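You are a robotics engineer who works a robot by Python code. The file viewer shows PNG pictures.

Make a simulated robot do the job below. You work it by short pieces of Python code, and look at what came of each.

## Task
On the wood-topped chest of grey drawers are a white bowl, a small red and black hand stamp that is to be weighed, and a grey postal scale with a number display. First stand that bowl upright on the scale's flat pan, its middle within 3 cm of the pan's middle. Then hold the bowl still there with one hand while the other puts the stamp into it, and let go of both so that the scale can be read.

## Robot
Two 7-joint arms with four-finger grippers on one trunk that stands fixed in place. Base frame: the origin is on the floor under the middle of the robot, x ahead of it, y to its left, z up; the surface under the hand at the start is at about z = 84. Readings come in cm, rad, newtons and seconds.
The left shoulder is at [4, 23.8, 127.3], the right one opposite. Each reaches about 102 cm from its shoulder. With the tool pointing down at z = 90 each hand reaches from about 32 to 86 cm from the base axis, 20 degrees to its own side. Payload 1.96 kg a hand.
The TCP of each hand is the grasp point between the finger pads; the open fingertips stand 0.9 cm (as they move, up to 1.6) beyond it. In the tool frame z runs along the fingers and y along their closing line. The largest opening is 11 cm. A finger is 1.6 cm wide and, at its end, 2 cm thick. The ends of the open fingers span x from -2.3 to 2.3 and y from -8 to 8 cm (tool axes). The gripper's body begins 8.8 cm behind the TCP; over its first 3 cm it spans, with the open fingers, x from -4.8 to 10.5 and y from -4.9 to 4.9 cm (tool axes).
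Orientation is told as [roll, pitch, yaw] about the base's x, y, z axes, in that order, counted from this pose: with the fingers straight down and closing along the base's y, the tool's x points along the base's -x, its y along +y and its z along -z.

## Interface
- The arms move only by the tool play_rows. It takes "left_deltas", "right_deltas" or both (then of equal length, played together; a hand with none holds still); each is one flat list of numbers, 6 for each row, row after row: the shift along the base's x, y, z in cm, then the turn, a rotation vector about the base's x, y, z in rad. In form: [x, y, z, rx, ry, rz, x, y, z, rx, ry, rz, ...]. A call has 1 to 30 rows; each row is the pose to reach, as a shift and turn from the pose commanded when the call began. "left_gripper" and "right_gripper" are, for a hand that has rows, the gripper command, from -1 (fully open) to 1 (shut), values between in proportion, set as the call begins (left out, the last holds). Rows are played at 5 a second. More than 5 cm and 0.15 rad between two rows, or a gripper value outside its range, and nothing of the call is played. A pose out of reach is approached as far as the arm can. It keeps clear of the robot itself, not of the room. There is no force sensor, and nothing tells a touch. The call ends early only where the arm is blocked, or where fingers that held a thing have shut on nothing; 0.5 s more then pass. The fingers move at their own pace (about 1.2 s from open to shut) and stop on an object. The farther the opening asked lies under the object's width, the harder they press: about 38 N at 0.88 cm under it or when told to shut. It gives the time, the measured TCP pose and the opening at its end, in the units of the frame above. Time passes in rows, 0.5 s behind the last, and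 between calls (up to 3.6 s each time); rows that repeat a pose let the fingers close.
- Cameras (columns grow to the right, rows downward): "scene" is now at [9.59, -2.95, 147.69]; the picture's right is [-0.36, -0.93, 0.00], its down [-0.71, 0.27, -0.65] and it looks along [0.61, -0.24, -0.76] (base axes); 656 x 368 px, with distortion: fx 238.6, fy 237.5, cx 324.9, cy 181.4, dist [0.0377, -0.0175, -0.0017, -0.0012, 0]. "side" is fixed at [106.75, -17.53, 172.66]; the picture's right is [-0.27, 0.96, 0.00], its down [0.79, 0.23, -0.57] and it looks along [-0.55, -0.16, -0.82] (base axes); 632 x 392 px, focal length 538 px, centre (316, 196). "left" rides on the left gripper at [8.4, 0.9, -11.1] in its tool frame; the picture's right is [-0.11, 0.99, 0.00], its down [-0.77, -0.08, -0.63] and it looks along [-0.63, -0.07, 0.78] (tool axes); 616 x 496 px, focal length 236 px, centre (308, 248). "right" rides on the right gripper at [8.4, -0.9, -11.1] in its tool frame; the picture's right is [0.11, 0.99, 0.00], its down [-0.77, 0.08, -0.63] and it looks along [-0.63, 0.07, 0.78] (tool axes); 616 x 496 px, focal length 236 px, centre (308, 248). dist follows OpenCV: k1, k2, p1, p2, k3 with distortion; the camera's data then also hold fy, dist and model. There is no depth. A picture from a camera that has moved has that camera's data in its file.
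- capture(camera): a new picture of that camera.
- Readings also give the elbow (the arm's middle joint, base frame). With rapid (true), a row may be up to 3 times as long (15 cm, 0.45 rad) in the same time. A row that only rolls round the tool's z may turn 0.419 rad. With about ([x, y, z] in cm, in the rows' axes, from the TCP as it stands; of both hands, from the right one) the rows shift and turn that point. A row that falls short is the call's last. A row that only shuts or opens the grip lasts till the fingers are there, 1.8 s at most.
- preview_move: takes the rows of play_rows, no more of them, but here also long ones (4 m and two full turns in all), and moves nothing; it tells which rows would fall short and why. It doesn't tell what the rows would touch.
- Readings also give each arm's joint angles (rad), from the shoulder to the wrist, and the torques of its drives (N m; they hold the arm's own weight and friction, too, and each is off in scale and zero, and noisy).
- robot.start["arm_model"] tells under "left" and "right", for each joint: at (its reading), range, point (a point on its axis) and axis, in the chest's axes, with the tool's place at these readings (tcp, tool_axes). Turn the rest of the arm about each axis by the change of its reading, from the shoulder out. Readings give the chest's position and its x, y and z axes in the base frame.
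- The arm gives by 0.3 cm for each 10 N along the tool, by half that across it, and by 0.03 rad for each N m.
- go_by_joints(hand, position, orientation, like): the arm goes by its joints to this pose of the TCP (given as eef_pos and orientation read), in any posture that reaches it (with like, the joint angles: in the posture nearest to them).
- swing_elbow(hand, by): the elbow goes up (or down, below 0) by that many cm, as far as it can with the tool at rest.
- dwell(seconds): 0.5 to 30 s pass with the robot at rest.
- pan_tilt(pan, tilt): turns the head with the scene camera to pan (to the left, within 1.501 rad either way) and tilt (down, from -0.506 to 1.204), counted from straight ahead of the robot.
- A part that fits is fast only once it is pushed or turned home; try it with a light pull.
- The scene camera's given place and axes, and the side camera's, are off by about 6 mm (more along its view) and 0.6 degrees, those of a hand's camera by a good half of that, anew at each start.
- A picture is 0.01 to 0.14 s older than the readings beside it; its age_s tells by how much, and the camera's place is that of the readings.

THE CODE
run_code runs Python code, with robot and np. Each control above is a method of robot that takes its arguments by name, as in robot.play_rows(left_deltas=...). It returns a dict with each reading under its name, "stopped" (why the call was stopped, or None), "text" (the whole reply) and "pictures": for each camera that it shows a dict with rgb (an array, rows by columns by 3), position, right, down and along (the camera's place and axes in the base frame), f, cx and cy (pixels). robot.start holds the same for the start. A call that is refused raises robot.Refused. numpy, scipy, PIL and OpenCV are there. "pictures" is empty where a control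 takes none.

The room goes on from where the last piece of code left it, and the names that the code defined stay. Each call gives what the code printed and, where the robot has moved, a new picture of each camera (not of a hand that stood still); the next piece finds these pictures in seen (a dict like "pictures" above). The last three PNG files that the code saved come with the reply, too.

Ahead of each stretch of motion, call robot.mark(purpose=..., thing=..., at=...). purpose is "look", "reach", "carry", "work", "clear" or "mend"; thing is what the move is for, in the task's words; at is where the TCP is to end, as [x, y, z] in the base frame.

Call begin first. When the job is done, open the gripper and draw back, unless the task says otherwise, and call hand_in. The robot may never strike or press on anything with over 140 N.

Request:
begin()

```text
The code runs in /workdir/runs/start0.
time_s: 0.0
left_eef_pos: [66.19, -7.91, 113.05]
left_orientation: [-0.002, -0.002, -0.456]
left_finger_gap: 10.99
left_joint angles: [1.595, 0.003, -1.354, 1.117, 2.285, -2.22, 1.442]
left_joint torques: [35.58, -0.38, 10.67, 3.46, 0.13, -0.39, -0.05]
left_elbow: [48.23, 20.83, 129.37]
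right_eef_pos: [49.79, -56.74, 117.05]
right_orientation: [0.0, -0.001, -0.458]
right_finger_gap: 10.98
right_joint angles: [1.534, -0.049, 1.183, 1.682, 0.532, 2.56, 0.937]
right_joint torques: [30.41, -1.09, -9.54, -1.04, -0.12, 0.47, -0.25]
right_elbow: [48.53, -24.79, 126.77]
chest position: [0.08, -0.04, 127.34]
chest axes: [[1.0, 0.0, 0.0], [0.0, 1.0, 0.0], [0.0, 0.0, 1.0]]
head pan, tilt: [-0.37, 0.86]
at 0 s; pictures: scene, right, left, side
```

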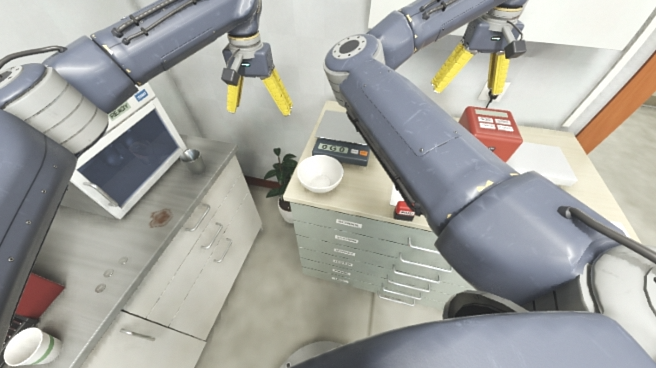

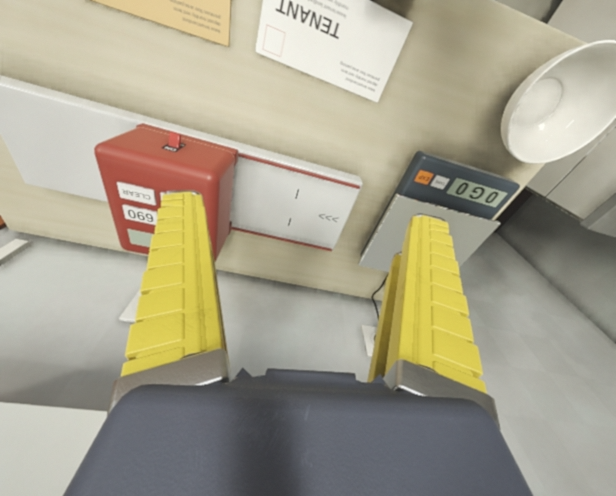

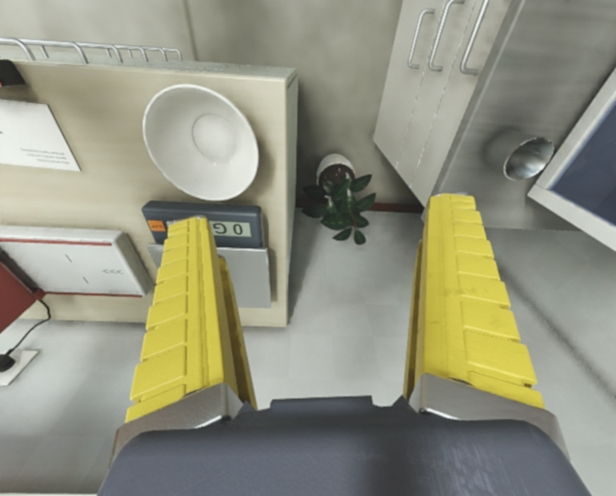

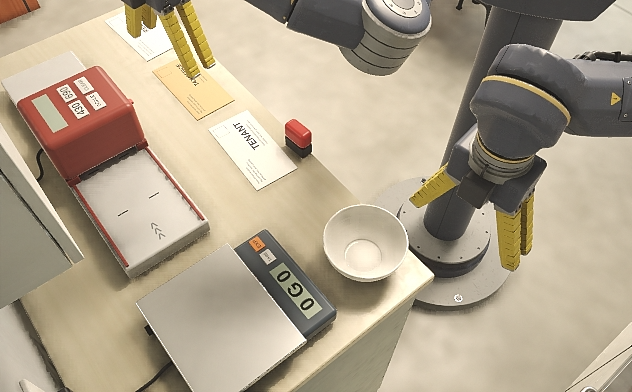

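```python
import cv2, json
from PIL import Image
S=robot.start
print(S.keys())
for k,p in S['pictures'].items():
    print(k,{a:(np.round(b,4).tolist() if not isinstance(b,str) else b) for a,b in p.items() if a!='rgb'})
print(S['arm_model'])
def crop(p,box,s,name,grid=True):
    im=p['rgb'] if isinstance(p,dict) else p
    x0,y0,x1,y1=box
    c=cv2.resize(np.ascontiguousarray(im[y0:y1,x0:x1]),None,fx=s,fy=s,interpolation=cv2.INTER_CUBIC)
    if grid:
        st=10 if s>=6 else 20
        for x in range((x0//st+1)*st,x1,st):
            X=int((x-x0+.5)*s); cv2.line(c,(X,0),(X,8),(0,0,255),1); cv2.putText(c,str(x),(X-12,20),0,0.35,(0,0,255),1)
        for y in range((y0//st+1)*st,y1,st):
            Y=int((y-y0+.5)*s); cv2.line(c,(0,Y),(8,Y),(0,0,255),1); cv2.putText(c,str(y),(10,Y+4),0,0.35,(0,0,255),1)
    Image.fromarray(c).save(name)
P0=S['pictures']
crop(P0['side'],(120,100,450,392),4,'a.png')
crop(P0['scene'],(270,90,450,240),6,'b.png')
crop(P0['left'],(0,40,320,340),4,'c.png')
```

```text
dict_keys(['stopped', 'text', 'time_s', 'left_eef_pos', 'left_orientation', 'left_finger_gap', 'left_joint angles', 'left_joint torques', 'left_elbow', 'right_eef_pos', 'right_orientation', 'right_finger_gap', 'right_joint angles', 'right_joint torques', 'right_elbow', 'chest position', 'chest axes', 'head pan, tilt', 'pictures', 'arm_model'])
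scene {'position': [9.59, -2.95, 147.69], 'right': [-0.3615, -0.9324, 0.0], 'down': [-0.707, 0.2741, -0.652], 'along': [0.6079, -0.2357, -0.7583], 'f': 238.6, 'cx': 324.9, 'cy': 181.4, 'fy': 237.5, 'dist': [0.0377, -0.0175, -0.0017, -0.0012, 0.0], 'model': 'radial', 'age_s': 0.121}
right {'position': [41.97, -53.9, 128.3], 'right': [0.343, 0.9393, 0.0002], 'down': [0.7282, -0.266, 0.6316], 'along': [0.5934, -0.2164, -0.7753], 'f': 236.0, 'cx': 308.0, 'cy': 248.0, 'age_s': 0.111}
left {'position': [59.15, -3.41, 124.12], 'right': [0.5323, 0.8465, -0.0002], 'down': [0.6567, -0.4128, 0.6313], 'along': [0.5344, -0.3361, -0.7756], 'f': 236.0, 'cx': 308.0, 'cy': 248.0, 'age_s': 0.107}
side {'position': [106.75, -17.53, 172.66], 'right': [-0.2739, 0.9618, 0.0], 'down': [0.7899, 0.225, -0.5705], 'along': [-0.5487, -0.1563, -0.8213], 'f': 538.5, 'cx': 316.0, 'cy': 196.0, 'age_s': 0.124}
{'left': {'at': [1.59541, 0.00367, -1.3542, 1.11771, 2.28533, -2.21971, 1.44217], 'range': [[-1.15192, 2.96706], [-0.40143, 2.56563], [-2.56563, 2.56563], [0.03491, 2.51327], [-2.86234, 2.86234], [-2.86234, 2.86234], [-3.00197, 3.00197]], 'point': [[4.0, 16.11, 0.0], [4.0, 23.83, 0.0], [17.27, 23.88, 0.33], [48.23, 20.76, 1.8], [56.0, 12.56, 3.8], [66.19, -7.91, 8.57], [66.2, -7.92, 3.07]], 'axis': [[0.0, -1.0, 0.0], [-0.0246, 0.0, 0.9997], [-0.9997, -0.0037, -0.0246], [0.0248, -0.2149, -0.9763], [-0.4362, 0.8764, -0.204], [-0.8206, 0.2785, 0.4991], [-0.0011, 0.0006, 1.0]], 'slides': [False, False, False, False, False, False, False], 'tcp': [66.21, -7.93, -14.22], 'tool_axes': [[-0.898, 0.44, -0.0012], [0.44, 0.898, -0.0001], [0.0011, -0.0006, -1.0]]}, 'right': {'at': [1.53414, -0.04835, 1.18333, 1.68302, 0.53285, 2.56092, 0.93742], 'range': [[-1.15192, 2.96706], [-0.40143, 2.56563], [-2.56563, 2.56563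], [0.03491, 2.51327], [-2.86234, 2.86234], [-2.86234, 2.86234], [-3.00197, 3.00197]], 'point': [[4.0, -16.11, 0.0], [4.0, -23.83, 0.0], [17.25, -23.19, -0.49], [48.36, -24.75, -0.37], [51.08, -35.09, 3.8], [49.82, -56.68, 12.62], [49.83, -56.69, 7.12]], 'axis': [[0.0, -1.0, 0.0], [-0.0366, 0.0, -0.9993], [0.9982, 0.0484, -0.0366], [-0.0156, -0.3775, -0.9259], [-0.0537, -0.9244, 0.3778], [0.4007, -0.7683, -0.4991], [0.0006, -0.0011, -1.0]], 'slides': [False, False, False, False, False, False, False], 'tcp': [49.84, -56.71, -10.16], 'tool_axes': [[-0.8976, 0.4409, -0.001], [0.4409, 0.8976, -0.0008], [0.0006, -0.0011, -1.0]]}}
at 0 s; pictures: a.png, b.png, c.png
```

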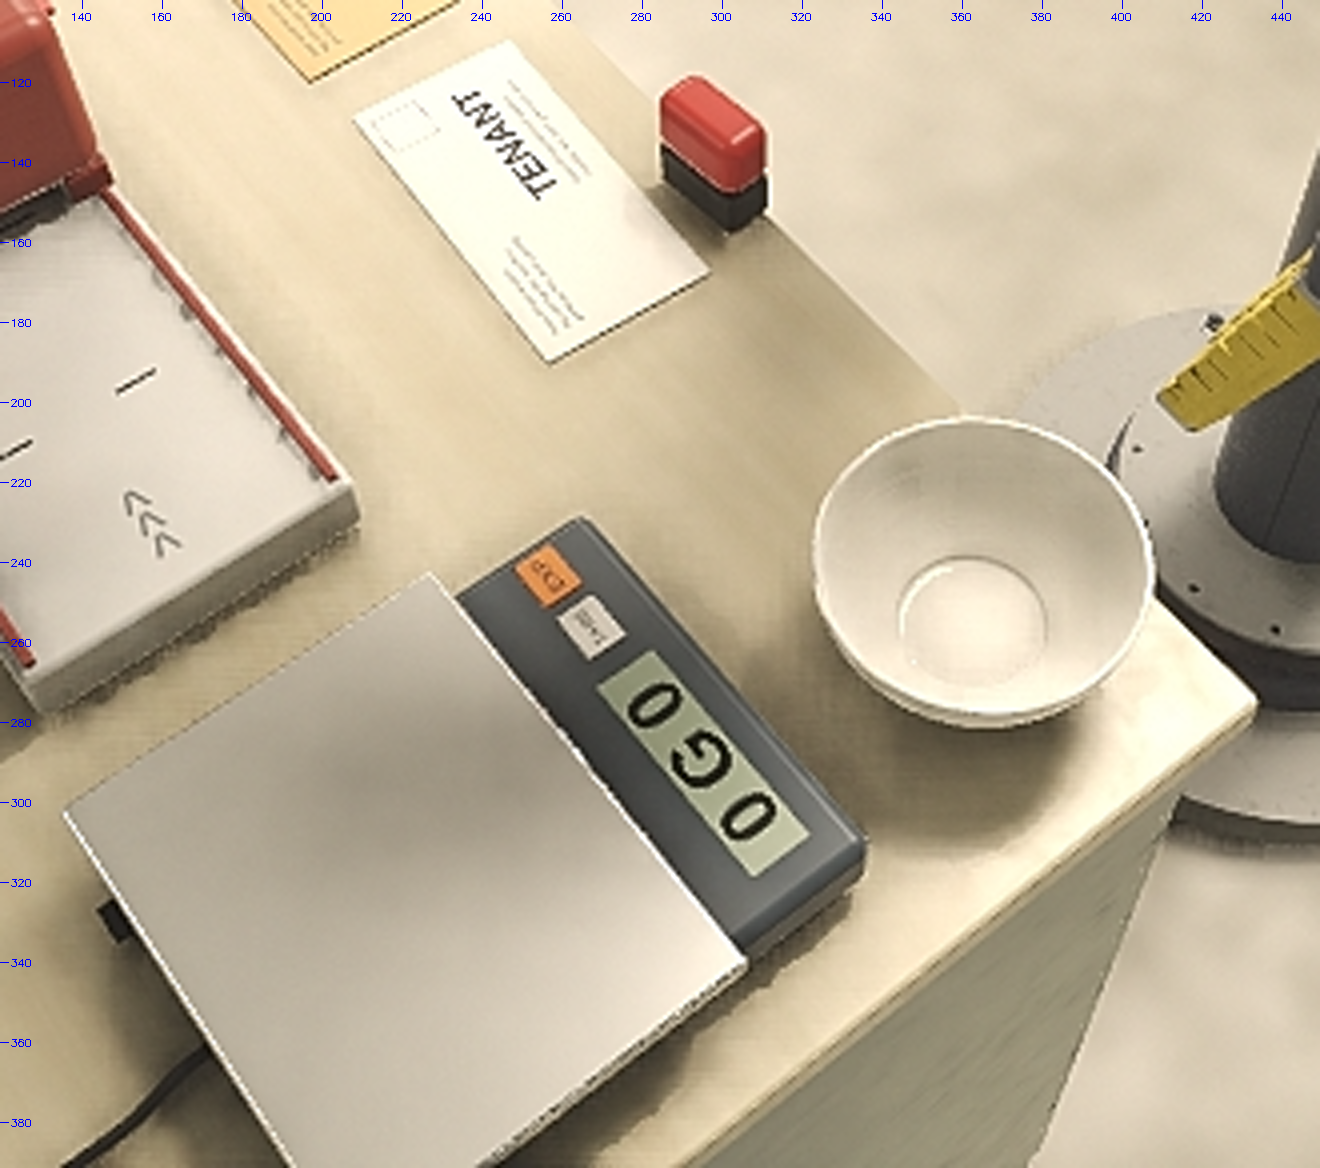

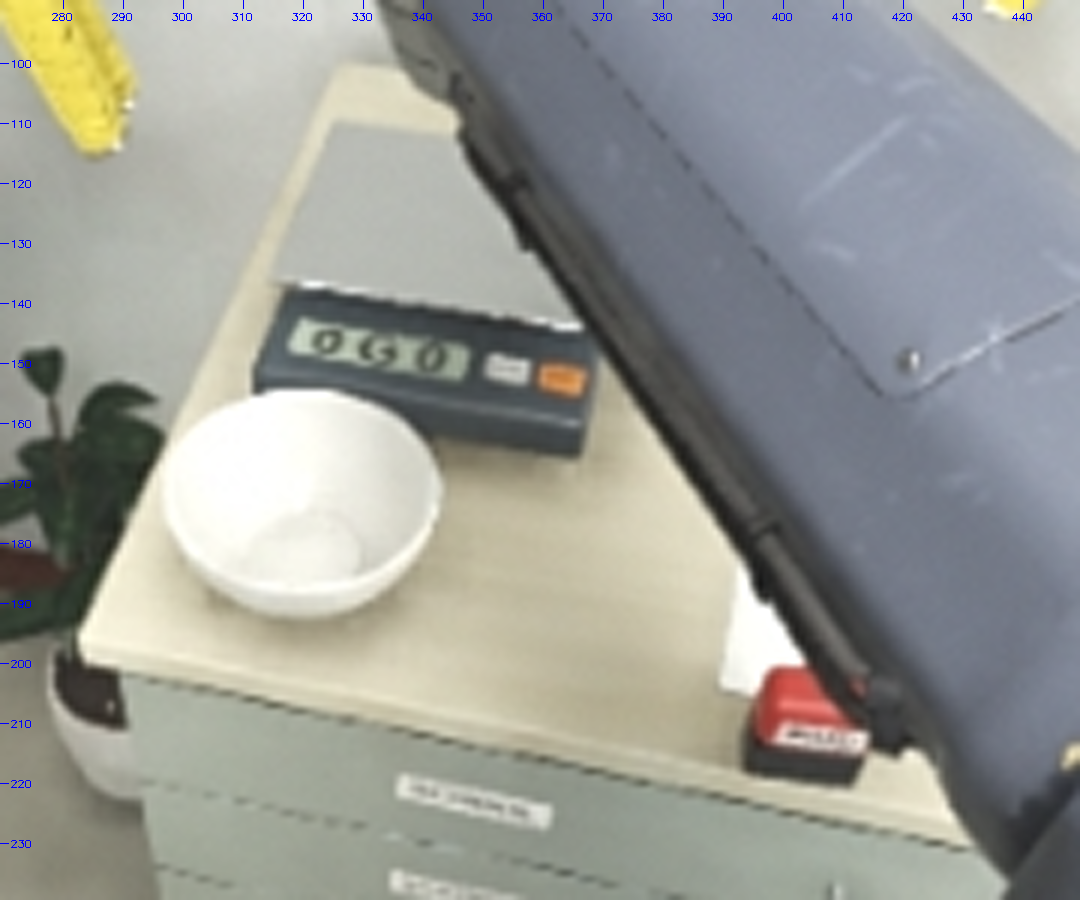

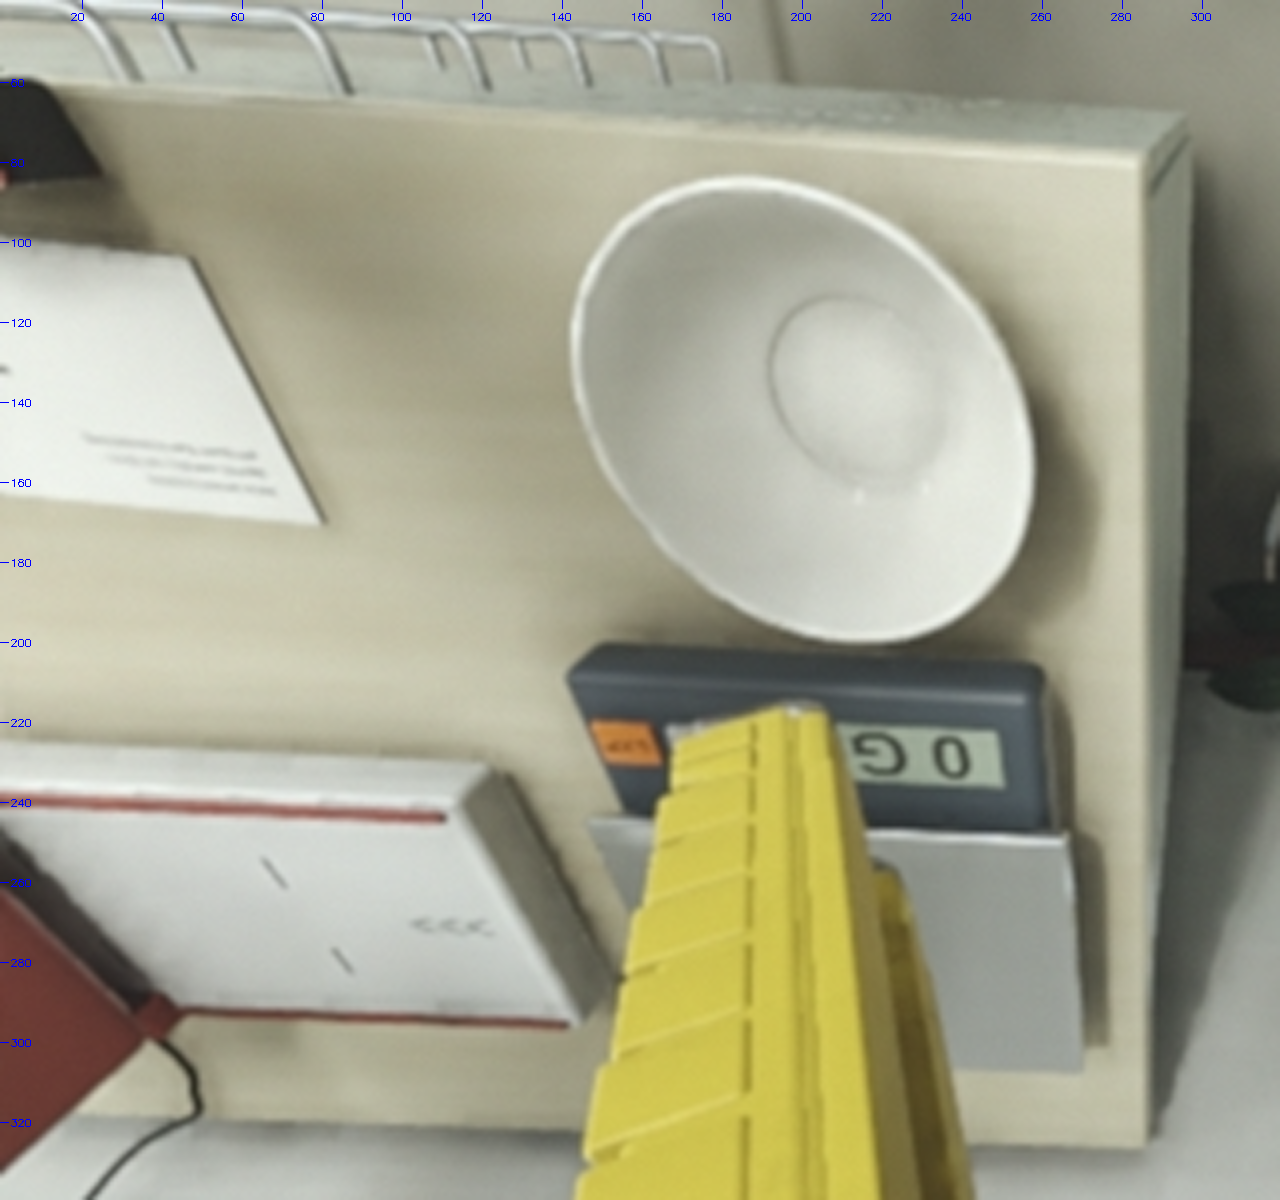

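```python
def ray(p,u,v):
    if 'dist' in p:
        K=np.array([[p['f'],0,p['cx']],[0,p['fy'],p['cy']],[0,0,1]])
        x,y=cv2.undistortPoints(np.array([[[u,v]]],float),K,np.array(p['dist']))[0,0]
    else: x,y=(u-p['cx'])/p['f'],(v-p['cy'])/p['f']
    d=x*np.array(p['right'])+y*np.array(p['down'])+np.array(p['along'])
    return np.array(p['position'],float),d/np.linalg.norm(d)
def proj(p,X):
    X=np.atleast_2d(np.array(X,float))-np.array(p['position'])
    c=np.stack([X@np.array(p['right']),X@np.array(p['down']),X@np.array(p['along'])],1)
    if 'dist' in p:
        K=np.array([[p['f'],0,p['cx']],[0,p['fy'],p['cy']],[0,0,1]])
        return cv2.projectPoints(c,np.zeros(3),np.zeros(3),K,np.array(p['dist']))[0][:,0]
    return np.stack([p['cx']+p['f']*c[:,0]/c[:,2],p['cy']+p['f']*c[:,1]/c[:,2]],1)
def onz(p,u,v,z):
    o,d=ray(p,u,v); return o+d*(z-o[2])/d[2]
def tri(obs):
    A=np.zeros((3,3));b=np.zeros(3)
    for p,u,v in obs:
        o,d=ray(p,u,v);M=np.eye(3)-np.outer(d,d);A+=M;b+=M@o
    X=np.linalg.solve(A,b)
    return np.round(X,2),[np.round(proj(p,X)[0]-[u,v],1).tolist() for p,u,v in obs]
sd,sc,lf,rt=P0['side'],P0['scene'],P0['left'],P0['right']
A=lambda x,y:(sd,120+x/4-.5,100+y/4-.5)
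B=lambda x,y:(sc,270+x/6-.5,90+y/6-.5)
C=lambda x,y:(lf,x/4-.5,40+y/4-.5)
print('table corner',tri([A(1255,703),B(80,635),C(1143,165)]))
print('pan FL',tri([A(748,962),B(274,280),C(1067,837)]))
print('pan FR',tri([A(431,572),C(586,820),(rt,398,195)]))
print('pan BL',tri([B(334,121),C(1083,1071),(rt,446,272)][:2]))
print('pan BR',tri([A(64,812),(rt,359,263)]))
print('env',tri([A(711,272),C(190,258),B(722,686),(rt,412,23)]))
print('env',tri([A(550,362),C(325,523),(rt,378,101)]))
print('orange',tri([A(548,575),C(626,743),B(561,379),(rt,424,178)]))
crop(rt,(330,20,616,300),4,'a.png')
crop(sd,(270,105,330,170),14,'b.png')
crop(sc,(380,185,430,230),16,'c.png')
```

```text
table corner (array([59.38, -7.98, 84.76]), [[6.2, 3.6], [1.9, -0.6], [-4.7, -0.0]])
pan FL (array([ 78.84, -26.14,  89.49]), [[5.5, 4.7], [0.8, 0.1], [-4.1, 1.6]])
pan FR (array([ 65.83, -45.23,  89.09]), [[1.6, 5.0], [-5.8, 1.0], [0.2, -0.6]])
pan BL (array([ 93.38, -35.5 ,  89.99]), [[-0.2, 0.5], [-0.2, 1.0]])
pan BR (array([ 79.9 , -55.83,  89.46]), [[2.2, 0.2], [-1.2, 1.0]])
env (array([ 43.33, -39.15,  84.59]), [[2.1, 5.5], [-5.6, 2.0], [2.1, 0.3], [3.2, -3.7]])
env (array([ 50.78, -45.37,  84.6 ]), [[1.6, 4.8], [-6.9, 0.9], [-0.2, -1.5]])
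orange (array([ 64.46, -40.04,  88.61]), [[2.9, 6.1], [-3.7, 1.7], [2.4, 0.2], [3.0, -1.1]])
at 0 s; pictures: a.png, b.png, c.png
```

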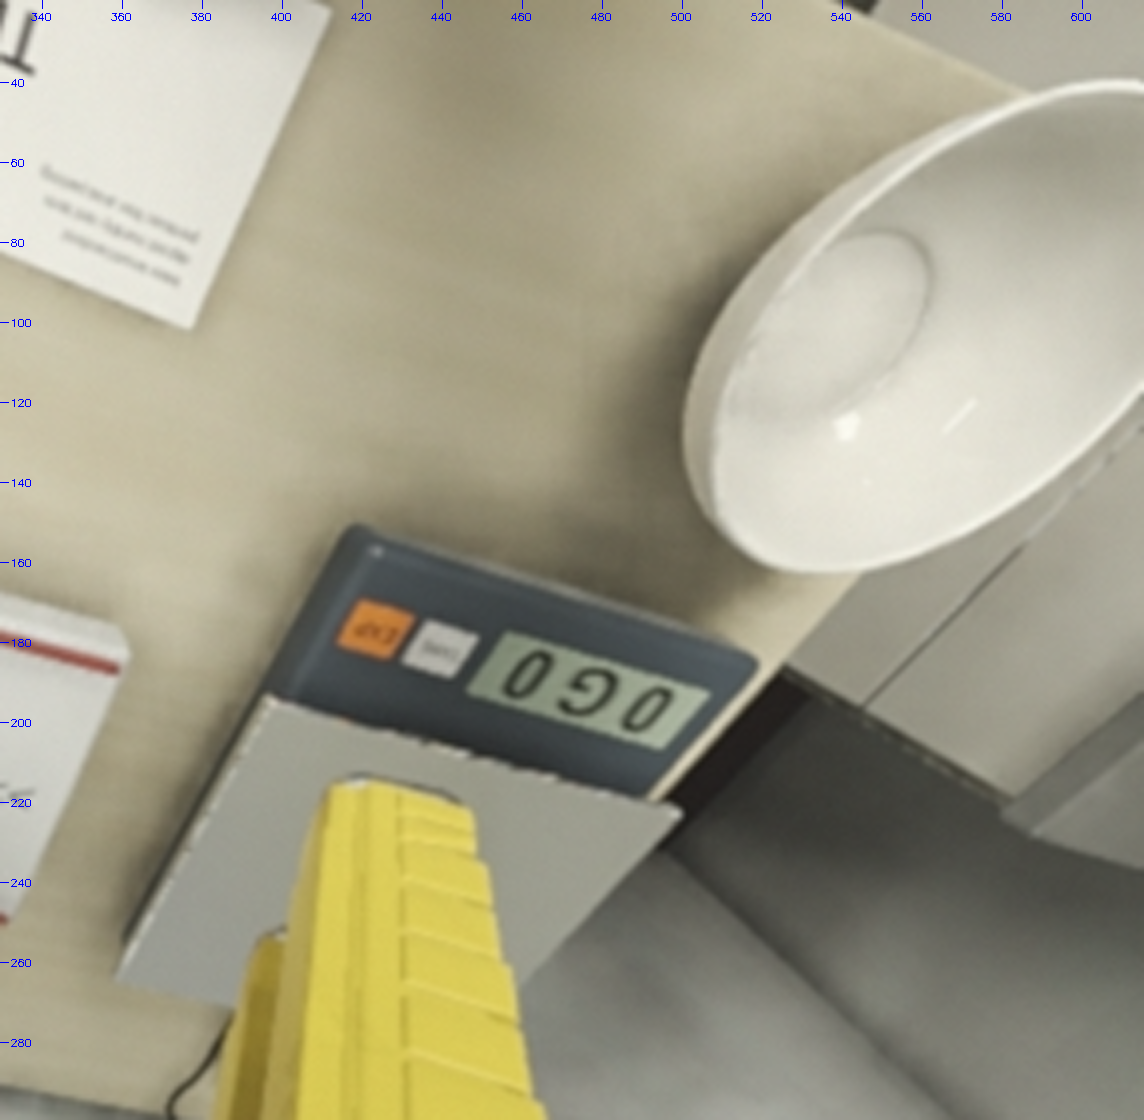

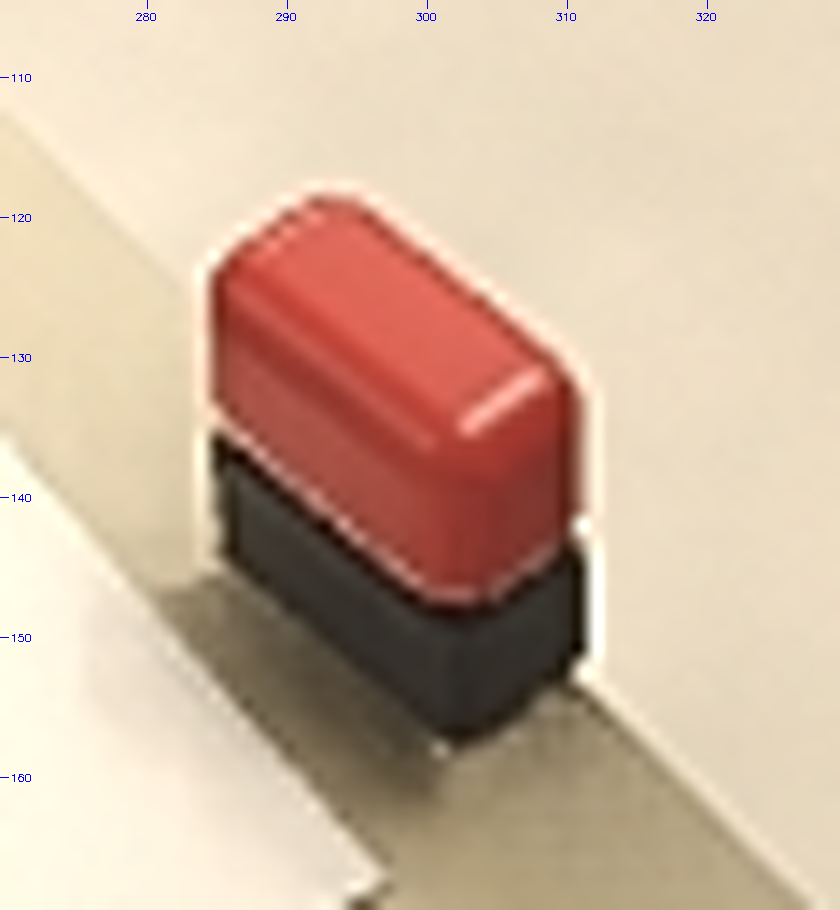

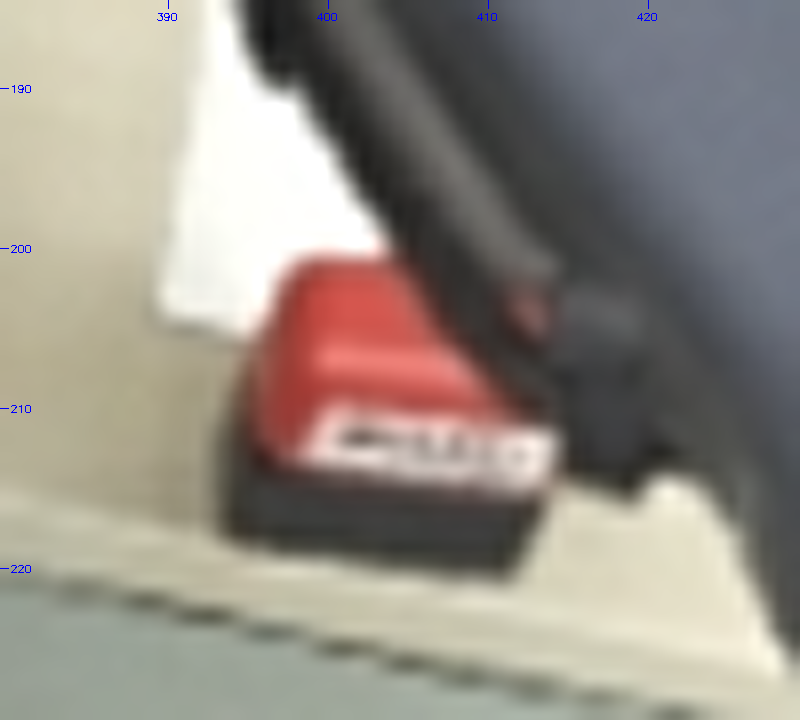

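```python
from scipy.optimize import least_squares
from scipy.spatial.transform import Rotation as Rot
# observations: name -> {cam:(u,v)}  (edge-based pixel coords)
a=lambda x,y:(120+x/4,100+y/4)
b=lambda x,y:(270+x/6-.5,90+y/6-.5)
c=lambda x,y:(x/4,40+y/4)
d=lambda x,y:(330+x/4,20+y/4)
OBS={
'tcorner':{'side':a(1255,701),'scene':b(80,635),'left':c(1143,165)},
'tcornerB':{'scene':b(339,63),'left':c(1146,1147)},
'panFL':{'side':a(747,960),'scene':b(274,280),'left':c(1067,838),'right':d(684,812)},
'panFR':{'side':a(431,572),'left':c(586,821),'right':d(270,696)},
'panBL':{'scene':b(334,121),'left':c(1083,1071)},
'panBR':{'side':a(64,811),'right':d(115,979)},
'env1':{'side':a(711,272),'left':c(190,258),'scene':b(719,686),'right':d(332,12)},
'env2':{'side':a(550,362),'left':c(325,523),'right':d(192,330)},
'orange':{'side':a(548,575),'left':c(626,743),'scene':b(561,379),'right':d(375,630)},
'tare':{'side':a(591,627),'scene':b(507,369),'right':d(441,649)},
'dispNL':{'side':a(810,833),'left':c(1000,730),'right':d(711,690),'scene':b(288,351)},
'dispFL':{'side':a(757,877),'left':c(1005,788),'right':d(664,750),'scene':b(296,318)},
'dispNR':{'side':a(651,651),'right':d(505,631),'scene':b(466,380)},
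'dispFR':{'side':a(597,686),'right':d(466,692),'scene':b(469,345)},
'redN':{'side':a(335,480),'left':c(445,818),'right':d(121,670)},
'redF':{'side':a(32,665),'left':c(570,1025),'right':d(7,921)},
}
RIM={'side':[a(*q) for q in [(975,418),(900,432),(840,478),(815,550),(835,625),(900,691),(985,714),(1075,693),(1135,635),(1153,570),(1120,481),(1060,434)]],
'left':[c(*q) for q in [(745,182),(660,199),(595,260),(576,340),(600,443),(660,541),(760,616),(860,639),(960,612),(1015,545),(1030,460),(1005,365),(940,275),(850,206)]],
'right':[d(*q) for q in [(1115,85),(1020,106),(900,175),(800,272),(735,375),(715,460),(745,545),(820,571),(920,553),(1030,492),(1120,412)]],
'scene':[b(*q) for q in [(300,392),(220,412),(166,480),(200,553),(300,588),(400,555),(439,490),(395,416)]]}
BOT={'side':[a(*q) for q in [(970,556),(920,572),(898,620),(1030,578),(1047,622)]],
'left':[c(*q) for q in [(840,294),(790,315),(770,370),(795,437),(830,472)]],
'right':[d(*q) for q in [(880,229),(920,245),(932,285),(905,350),(840,238)]]}
def adj(p,x):
    q=dict(p);R=Rot.from_rotvec(x[3:6])
    q['position']=np.array(p['position'])+x[:3]
    for k in('right','down','along'):q[k]=R.apply(p[k])
    return q
cams=['side','scene','left','right'];names=list(OBS)
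X0=np.array([tri([(P0[k],*uv) for k,uv in OBS[n].items()])[0] for n in names])
def circ_res(p,pts,cx,cy,z,r):
    t=np.linspace(0,2*np.pi,1441);u=proj(p,np.stack([cx+r*np.cos(t),cy+r*np.sin(t),z+0*t],1))
    out=[]
    for q in pts:
        i=np.argmin(np.linalg.norm(u[:-1]-q,axis=1));e=u[i+1]-u[i];e/=np.linalg.norm(e);w=np.array(q)-u[i]
        out.append(e[0]*w[1]-e[1]*w[0])
    return np.array(out)
def res(x):
    cs={k:adj(P0[k],x[6*i:6*i+6]) for i,k in enumerate(cams)};r=[]
    for i,k in enumerate(cams):
        s=1 if i<2 else .55
        r+=list(x[6*i:6*i+3]/(.5*s))+list(x[6*i+3:6*i+6]/(.008*s))
    X=x[30:].reshape(-1,3)
    for n,Xi in zip(names,X):
        for k,uv in OBS[n].items(): r+=list((proj(cs[k],Xi)[0]-uv)/.6)
    for k in RIM: r+=list(circ_res(cs[k],RIM[k],*x[24:28])/.8)
    for k in BOT: r+=list(circ_res(cs[k],BOT[k],x[24],x[25],x[28],x[29])/.8)
    D=dict(zip(names,X))
    for n in('panFR','panBL','panBR'): r.append((D[n][2]-D['panFL'][2])/.1)
    for n in('tcornerB','env1','env2'): r.append((D[n][2]-D['tcorner'][2]-(.15 if 'env' in n else 0))/.15)
    return np.array(r)
x0=np.r_[np.zeros(24),59,-21,91,7.5,85,3,X0.ravel()]
sol=least_squares(res,x0);x=sol.x
print(np.sqrt(np.mean(sol.fun**2)),np.abs(sol.fun).max())
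print(np.round(x[:24].reshape(4,6),3));print('bowl',np.round(x[24:30],2))
cov=np.linalg.inv(sol.jac.T@sol.jac);print(np.sqrt(np.diag(cov))[24:30])
D=dict(zip(names,x[30:].reshape(-1,3)))
for n in names:print(n,np.round(D[n],2))
CORR={k:x[6*i:6*i+6].copy() for i,k in enumerate(cams)}
C0={k:adj(P0[k],CORR[k]) for k in cams}
print('pan mid',np.mean([D[n] for n in names if 'pan' in n],0))
```

```text
0.455561508841478 1.8645395174766577
[[ 0.513  0.445  0.199  0.007 -0.01   0.001]
 [-0.044 -0.114 -0.152  0.001  0.004 -0.006]
 [-0.073 -0.314 -0.274  0.    -0.001 -0.003]
 [-0.069  0.214  0.26   0.001  0.002  0.003]]
bowl [ 59.92 -21.18  90.53   7.38  84.69   3.48]
[0.20751909 0.20232929 0.30349971 0.04167815 0.3488032  0.04778544]
tcorner [59.76 -7.84 83.68]
tcornerB [109.16 -43.04  83.69]
panFL [ 79.41 -26.13  88.56]
panFR [ 66.23 -44.8   88.49]
panBL [ 94.39 -36.74  88.57]
panBR [ 81.16 -55.32  88.55]
env1 [ 43.43 -38.85  83.86]
env2 [ 51.19 -44.93  83.9 ]
orange [ 64.67 -39.9   87.91]
tare [ 66.65 -37.16  87.93]
dispNL [ 73.22 -25.22  87.76]
dispFL [ 75.77 -26.93  87.96]
dispNR [ 66.89 -34.34  87.66]
dispFR [ 69.32 -36.01  87.9 ]
redN [ 62.69 -50.99  88.  ]
redF [ 75.25 -60.01  88.01]
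pan mid [ 80.29651465 -40.74791967  88.54271595]
at 0 s; pictures: none, as the robot has not moved
```

```python
crop(sd,(395,130,560,285),7,'a.png')
crop(sc,(205,25,310,125),10,'b.png')
crop(sc,(420,5,540,110),9,'c.png')
```

```text
at 0 s; pictures: a.png, b.png, c.png
```

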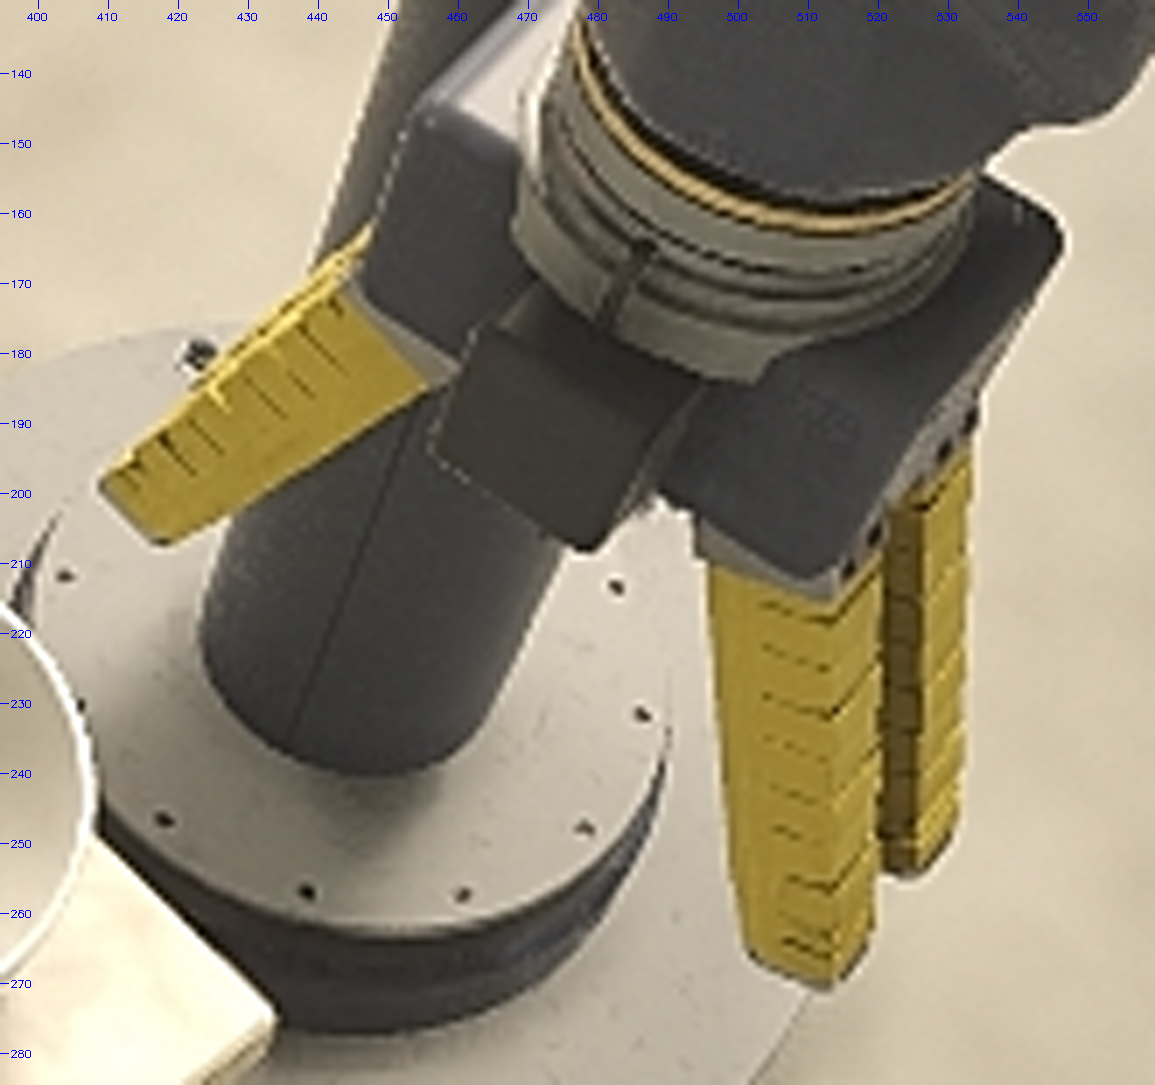

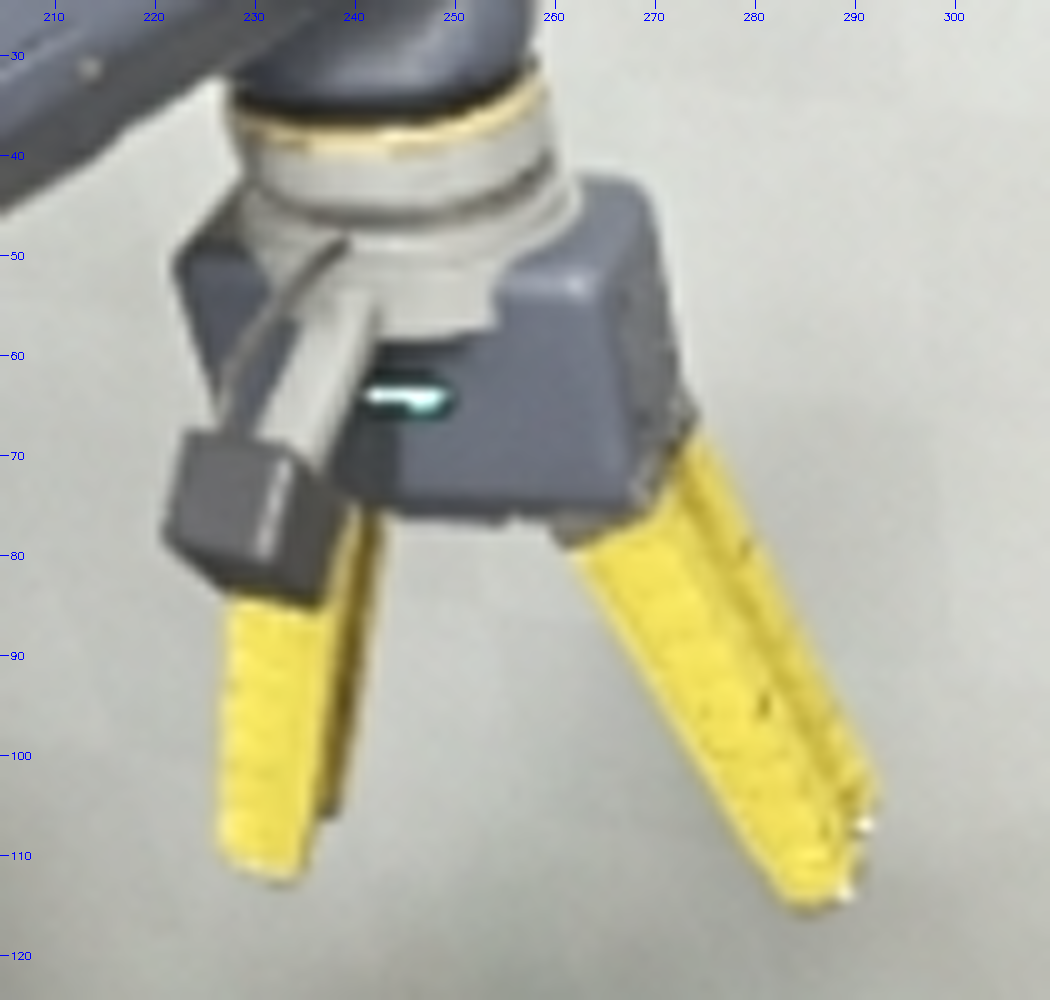

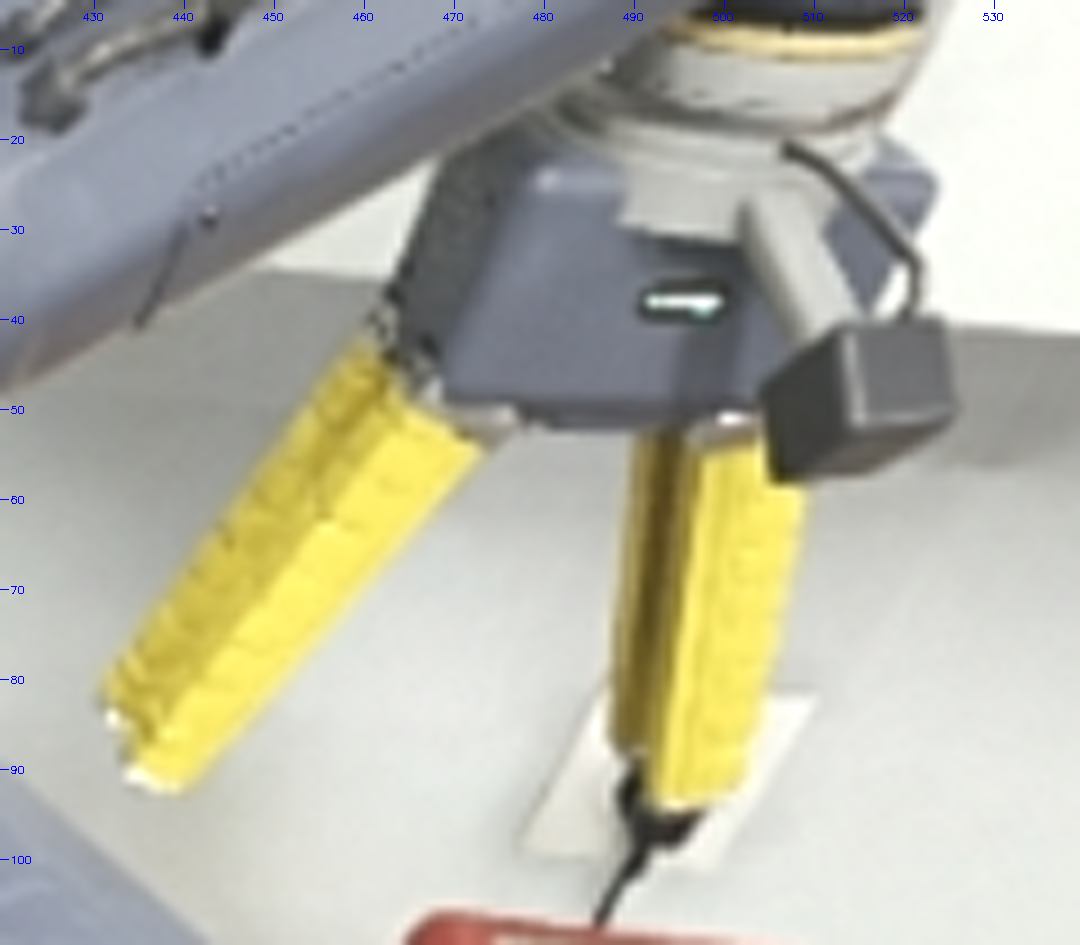

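```python
R0=np.diag([-1.,1,-1])
def Rof(o): return Rot.from_euler('xyz',o).as_matrix()@R0
def oof(R): return Rot.from_matrix(R@R0).as_euler('xyz')
RL=Rof(S['left_orientation']);pL=np.array(S['left_eef_pos'])
RR=Rof(S['right_orientation']);pR=np.array(S['right_eef_pos'])
def intool(p,u,v,R,t,xx=2.3):
    o,dd=ray(p,u,v);o=R.T@(o-t);dd=R.T@dd;return np.round(o+dd*(xx-o[0])/dd[0],2)
for uv in [(207,219),(213,250),(223,383),(168,224),(127,410),(431,198),(426,230),(423,374),(473,196),(542,392)]:
    print(uv,intool(C0['left'],*uv,RL,pL))
# kinematics
chest=np.array(S['chest position'])
def fk(side,q,full=False):
    m=S['arm_model'][side];R=np.eye(3);t=np.zeros(3);pts=[]
    for i in range(7):
        P=np.array(m['point'][i]);ax=np.array(m['axis'][i]);ax=ax/np.linalg.norm(ax)
        pts.append(R@P+t+chest)
        Ri=Rot.from_rotvec(ax*(q[i]-m['at'][i])).as_matrix()
        t=t+R@(P-Ri@P);R=R@Ri
    p=R@np.array(m['tcp'])+t+chest;Rt=R@np.array(m['tool_axes']).T
    return (p,Rt,np.array(pts)) if full else (p,Rt)
for q4 in(.035,.1,.2,.3,.4,.5):
    q=np.array(S['left_joint angles']);q[3]=q4;_,_,pts=fk('left',q,True);print(q4,np.linalg.norm(pts[5]-pts[1]))
crop(sd,(315,195,420,295),10,'a.png')
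crop(rt,(490,30,616,175),8,'b.png')
crop(sc,(290,148,350,200),16,'c.png')
```

```text
(207, 219) [ 2.3  -5.25 -0.41]
(213, 250) [ 2.3  -4.08 -3.08]
(223, 383) [ 2.3  -2.11 -8.42]
(168, 224) [ 2.3  -7.3  -0.54]
(127, 410) [ 2.3  -4.28 -8.91]
(431, 198) [ 2.3   5.95 -0.47]
(426, 230) [ 2.3   4.76 -2.98]
(423, 374) [ 2.3   2.62 -8.44]
(473, 196) [ 2.3   7.8  -0.66]
(542, 392) [ 2.3   4.86 -8.9 ]
0.035 78.69523889503687
0.1 78.82571063558457
0.2 78.86640341562527
0.3 78.71306200835943
0.4 78.36608781562836
0.5 77.82638963859
at 0 s; pictures: a.png, b.png, c.png
```

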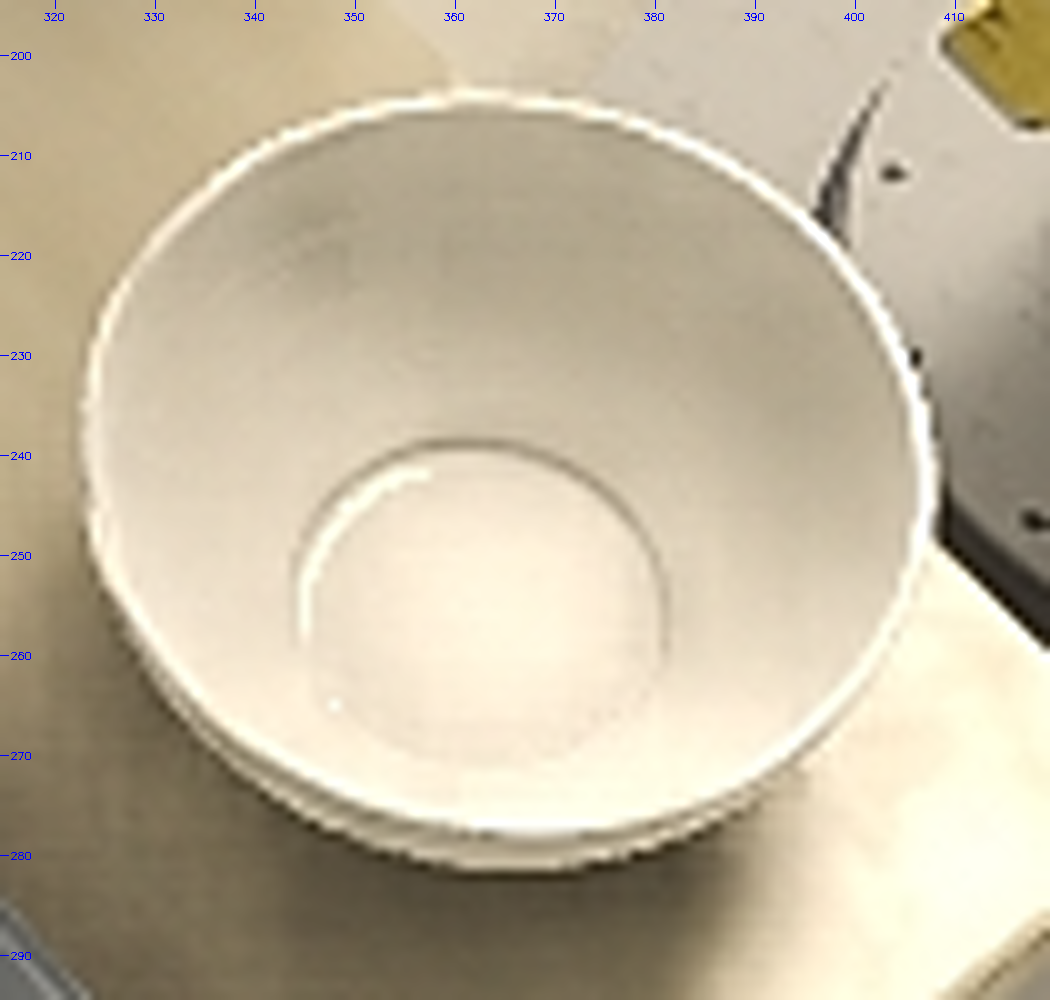

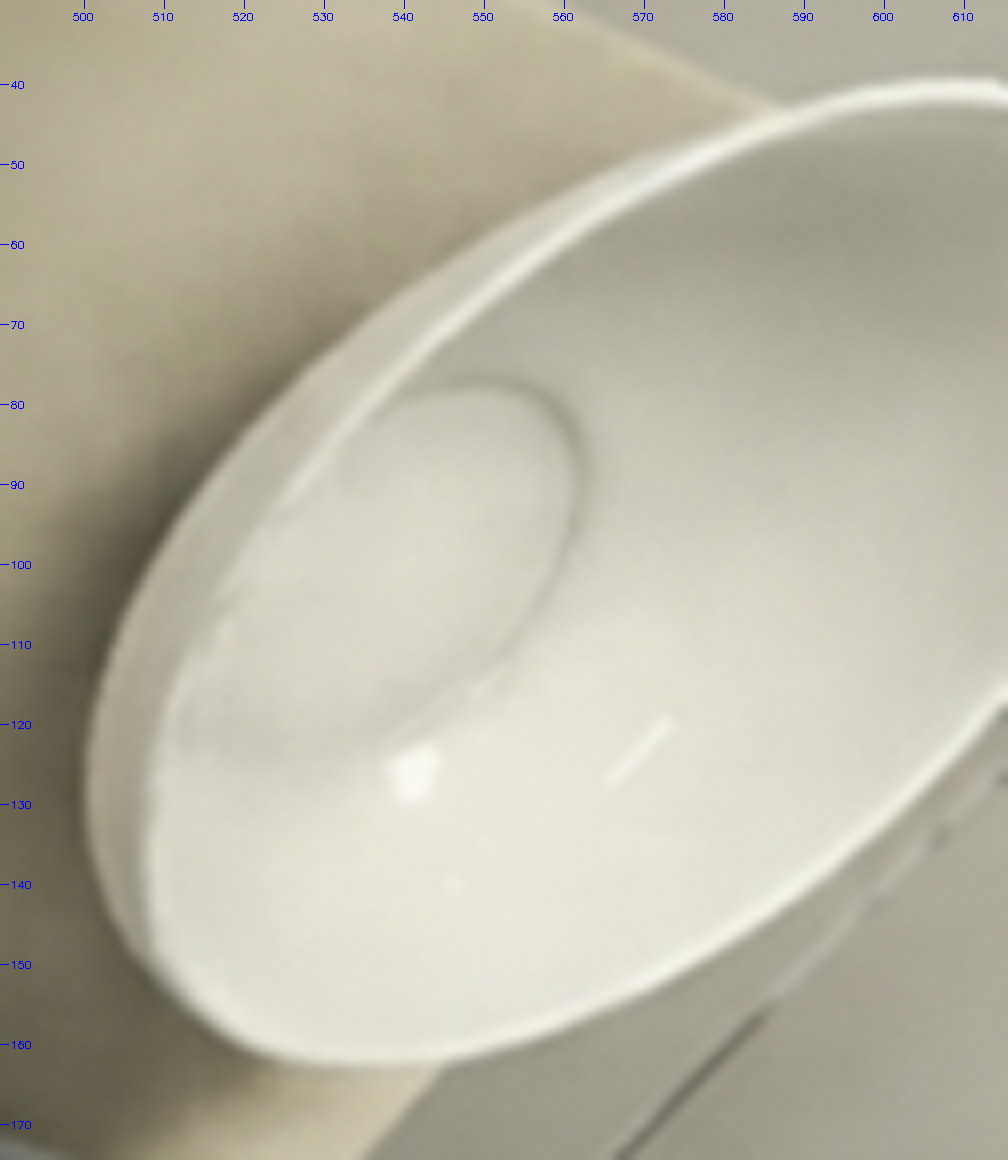

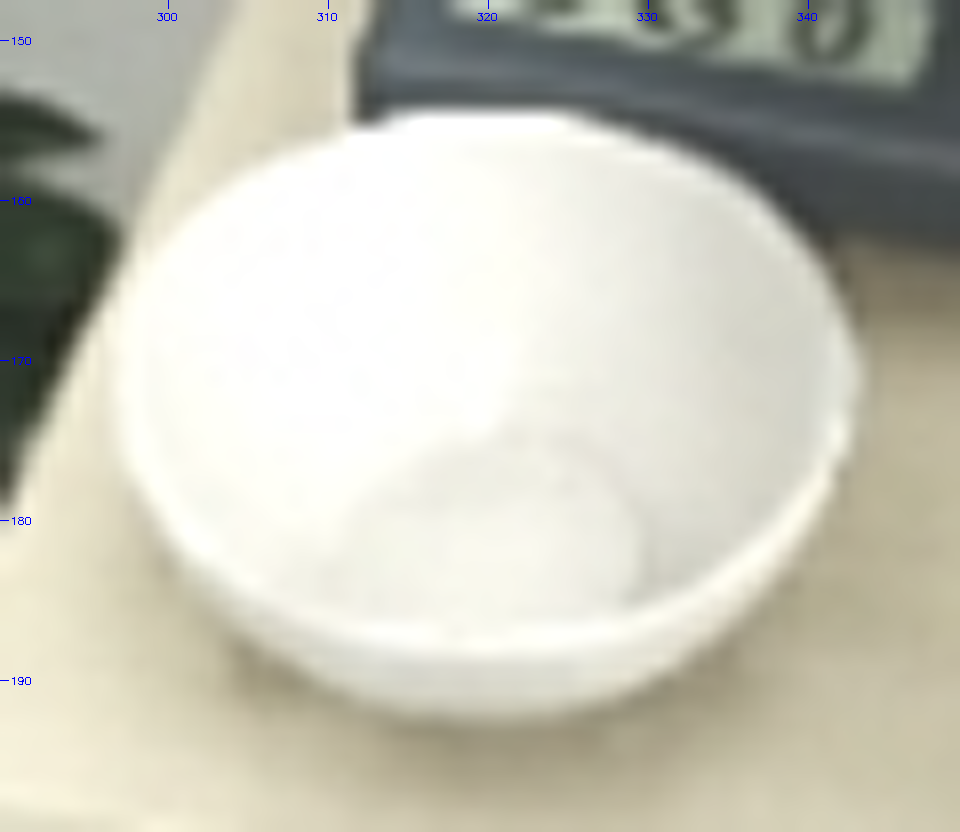

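```python
bc=x[24:26].copy();zr=x[26];rr=x[27]
SIL={'side':[(315+u/10,195+v/10) for u,v in [(520,873),(400,858),(300,814),(200,730),(640,858),(740,815)]],
'right':[(490+u/8,30+v/8) for u,v in [(85,780),(110,640),(180,505),(280,385),(400,290),(520,212),(105,900)]],
'scene':[(290+u/16-.5,148+v/16-.5) for u,v in [(490,719),(370,704),(270,650),(620,697),(720,637)]]}
zs=np.arange(90.5,83.4,-.5);print(zs)
for k in SIL:
    for uv in SIL[k]:
        print(k,np.round([np.linalg.norm(onz(C0[k],*uv,z)[:2]-bc) for z in zs],2))
# stamp
e=lambda u,v:(270+u/14,105+v/14)
f=lambda u,v:(380+u/16-.5,185+v/16-.5)
zt=83.72
for uv in [e(218,552),e(455,752),e(590,662)]:print('side',np.round(onz(C0['side'],*uv,zt),2))
for uv in [f(228,542),f(513,582)]:print('scene',np.round(onz(C0['scene'],*uv,zt),2))
for uv in [c(104,176),c(42,80)]:print('left',np.round(onz(C0['left'],*uv,zt),2))
print(tri([(C0['side'],*e(540,376)),(C0['scene'],*f(315,355))]),tri([(C0['side'],*e(455,432)),(C0['scene'],*f(318,272))]))
for z in(88,88.5,89,89.5):print(onz(C0['side'],*e(397,312),z))
```

```text
[90.5 90.  89.5 89.  88.5 88.  87.5 87.  86.5 86.  85.5 85.  84.5 84.
 83.5]
side [8.16 7.92 7.69 7.45 7.22 6.99 6.75 6.52 6.29 6.06 5.83 5.6  5.37 5.14
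 4.91]
side [8.19 7.95 7.71 7.47 7.24 7.   6.76 6.52 6.29 6.05 5.81 5.58 5.34 5.1
 4.87]
side [8.06 7.83 7.61 7.38 7.16 6.94 6.72 6.5  6.29 6.07 5.86 5.65 5.44 5.24
 5.04]
side [7.79 7.6  7.41 7.23 7.05 6.87 6.7  6.54 6.38 6.23 6.08 5.94 5.81 5.69
 5.57]
side [8.08 7.87 7.66 7.45 7.24 7.04 6.83 6.63 6.44 6.24 6.05 5.87 5.69 5.51
 5.34]
side [7.92 7.74 7.57 7.4  7.24 7.08 6.92 6.77 6.63 6.5  6.37 6.25 6.13 6.03
 5.93]
right [8.64 8.31 7.98 7.66 7.35 7.04 6.74 6.46 6.18 5.91 5.66 5.43 5.21 5.01
 4.84]
right [9.07 8.71 8.35 7.98 7.62 7.26 6.9  6.55 6.19 5.84 5.49 5.14 4.79 4.45
 4.12]
right [9.16 8.79 8.43 8.06 7.69 7.33 6.96 6.6  6.23 5.87 5.5  5.14 4.78 4.41
 4.05]
right [8.99 8.64 8.29 7.94 7.6  7.25 6.91 6.58 6.25 5.93 5.61 5.3  5.   4.71
 4.43]
right [8.56 8.23 7.92 7.61 7.3  7.01 6.73 6.45 6.19 5.95 5.72 5.51 5.31 5.15
 5.  ]
right [8.21 7.94 7.67 7.42 7.18 6.96 6.75 6.56 6.4  6.25 6.13 6.04 5.97 5.93
 5.91]
right [8.12 7.86 7.62 7.39 7.18 6.99 6.82 6.67 6.54 6.44 6.36 6.3  6.28 6.28
 6.31]
scene [9.29 8.9  8.51 8.12 7.74 7.35 6.96 6.57 6.19 5.8  5.41 5.02 4.63 4.25
 3.86]
scene [9.16 8.79 8.42 8.05 7.68 7.32 6.96 6.6  6.25 5.9  5.56 5.23 4.9  4.58
 4.28]
scene [8.61 8.28 7.96 7.64 7.34 7.04 6.76 6.49 6.23 6.   5.77 5.58 5.4  5.25
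 5.12]
scene [9.15 8.78 8.41 8.04 7.68 7.31 6.95 6.6  6.25 5.9  5.56 5.23 4.91 4.59
 4.29]
scene [8.61 8.29 7.97 7.66 7.36 7.07 6.79 6.53 6.28 6.05 5.84 5.64 5.48 5.33
 5.22]
side [ 38.04 -43.24  83.72]
side [ 40.74 -38.65  83.72]
side [ 38.52 -37.19  83.72]
scene [ 38.26 -37.33  83.72]
scene [ 35.51 -41.91  83.72]
left [ 40.58 -38.71  83.72]
left [ 38.31 -37.37  83.72]
(array([ 38.37, -37.86,  89.76]), [[0.5, 0.4], [0.5, -0.2]]) (array([ 39.85, -38.75,  89.95]), [[0.3, 0.2], [0.2, -0.1]])
[ 36.22209573 -40.83872333  88.        ]
[ 36.64068012 -40.69876303  88.5       ]
[ 37.05926451 -40.55880273  89.        ]
[ 37.47784891 -40.41884243  89.5       ]
at 0 s; pictures: none, as the robot has not moved
```

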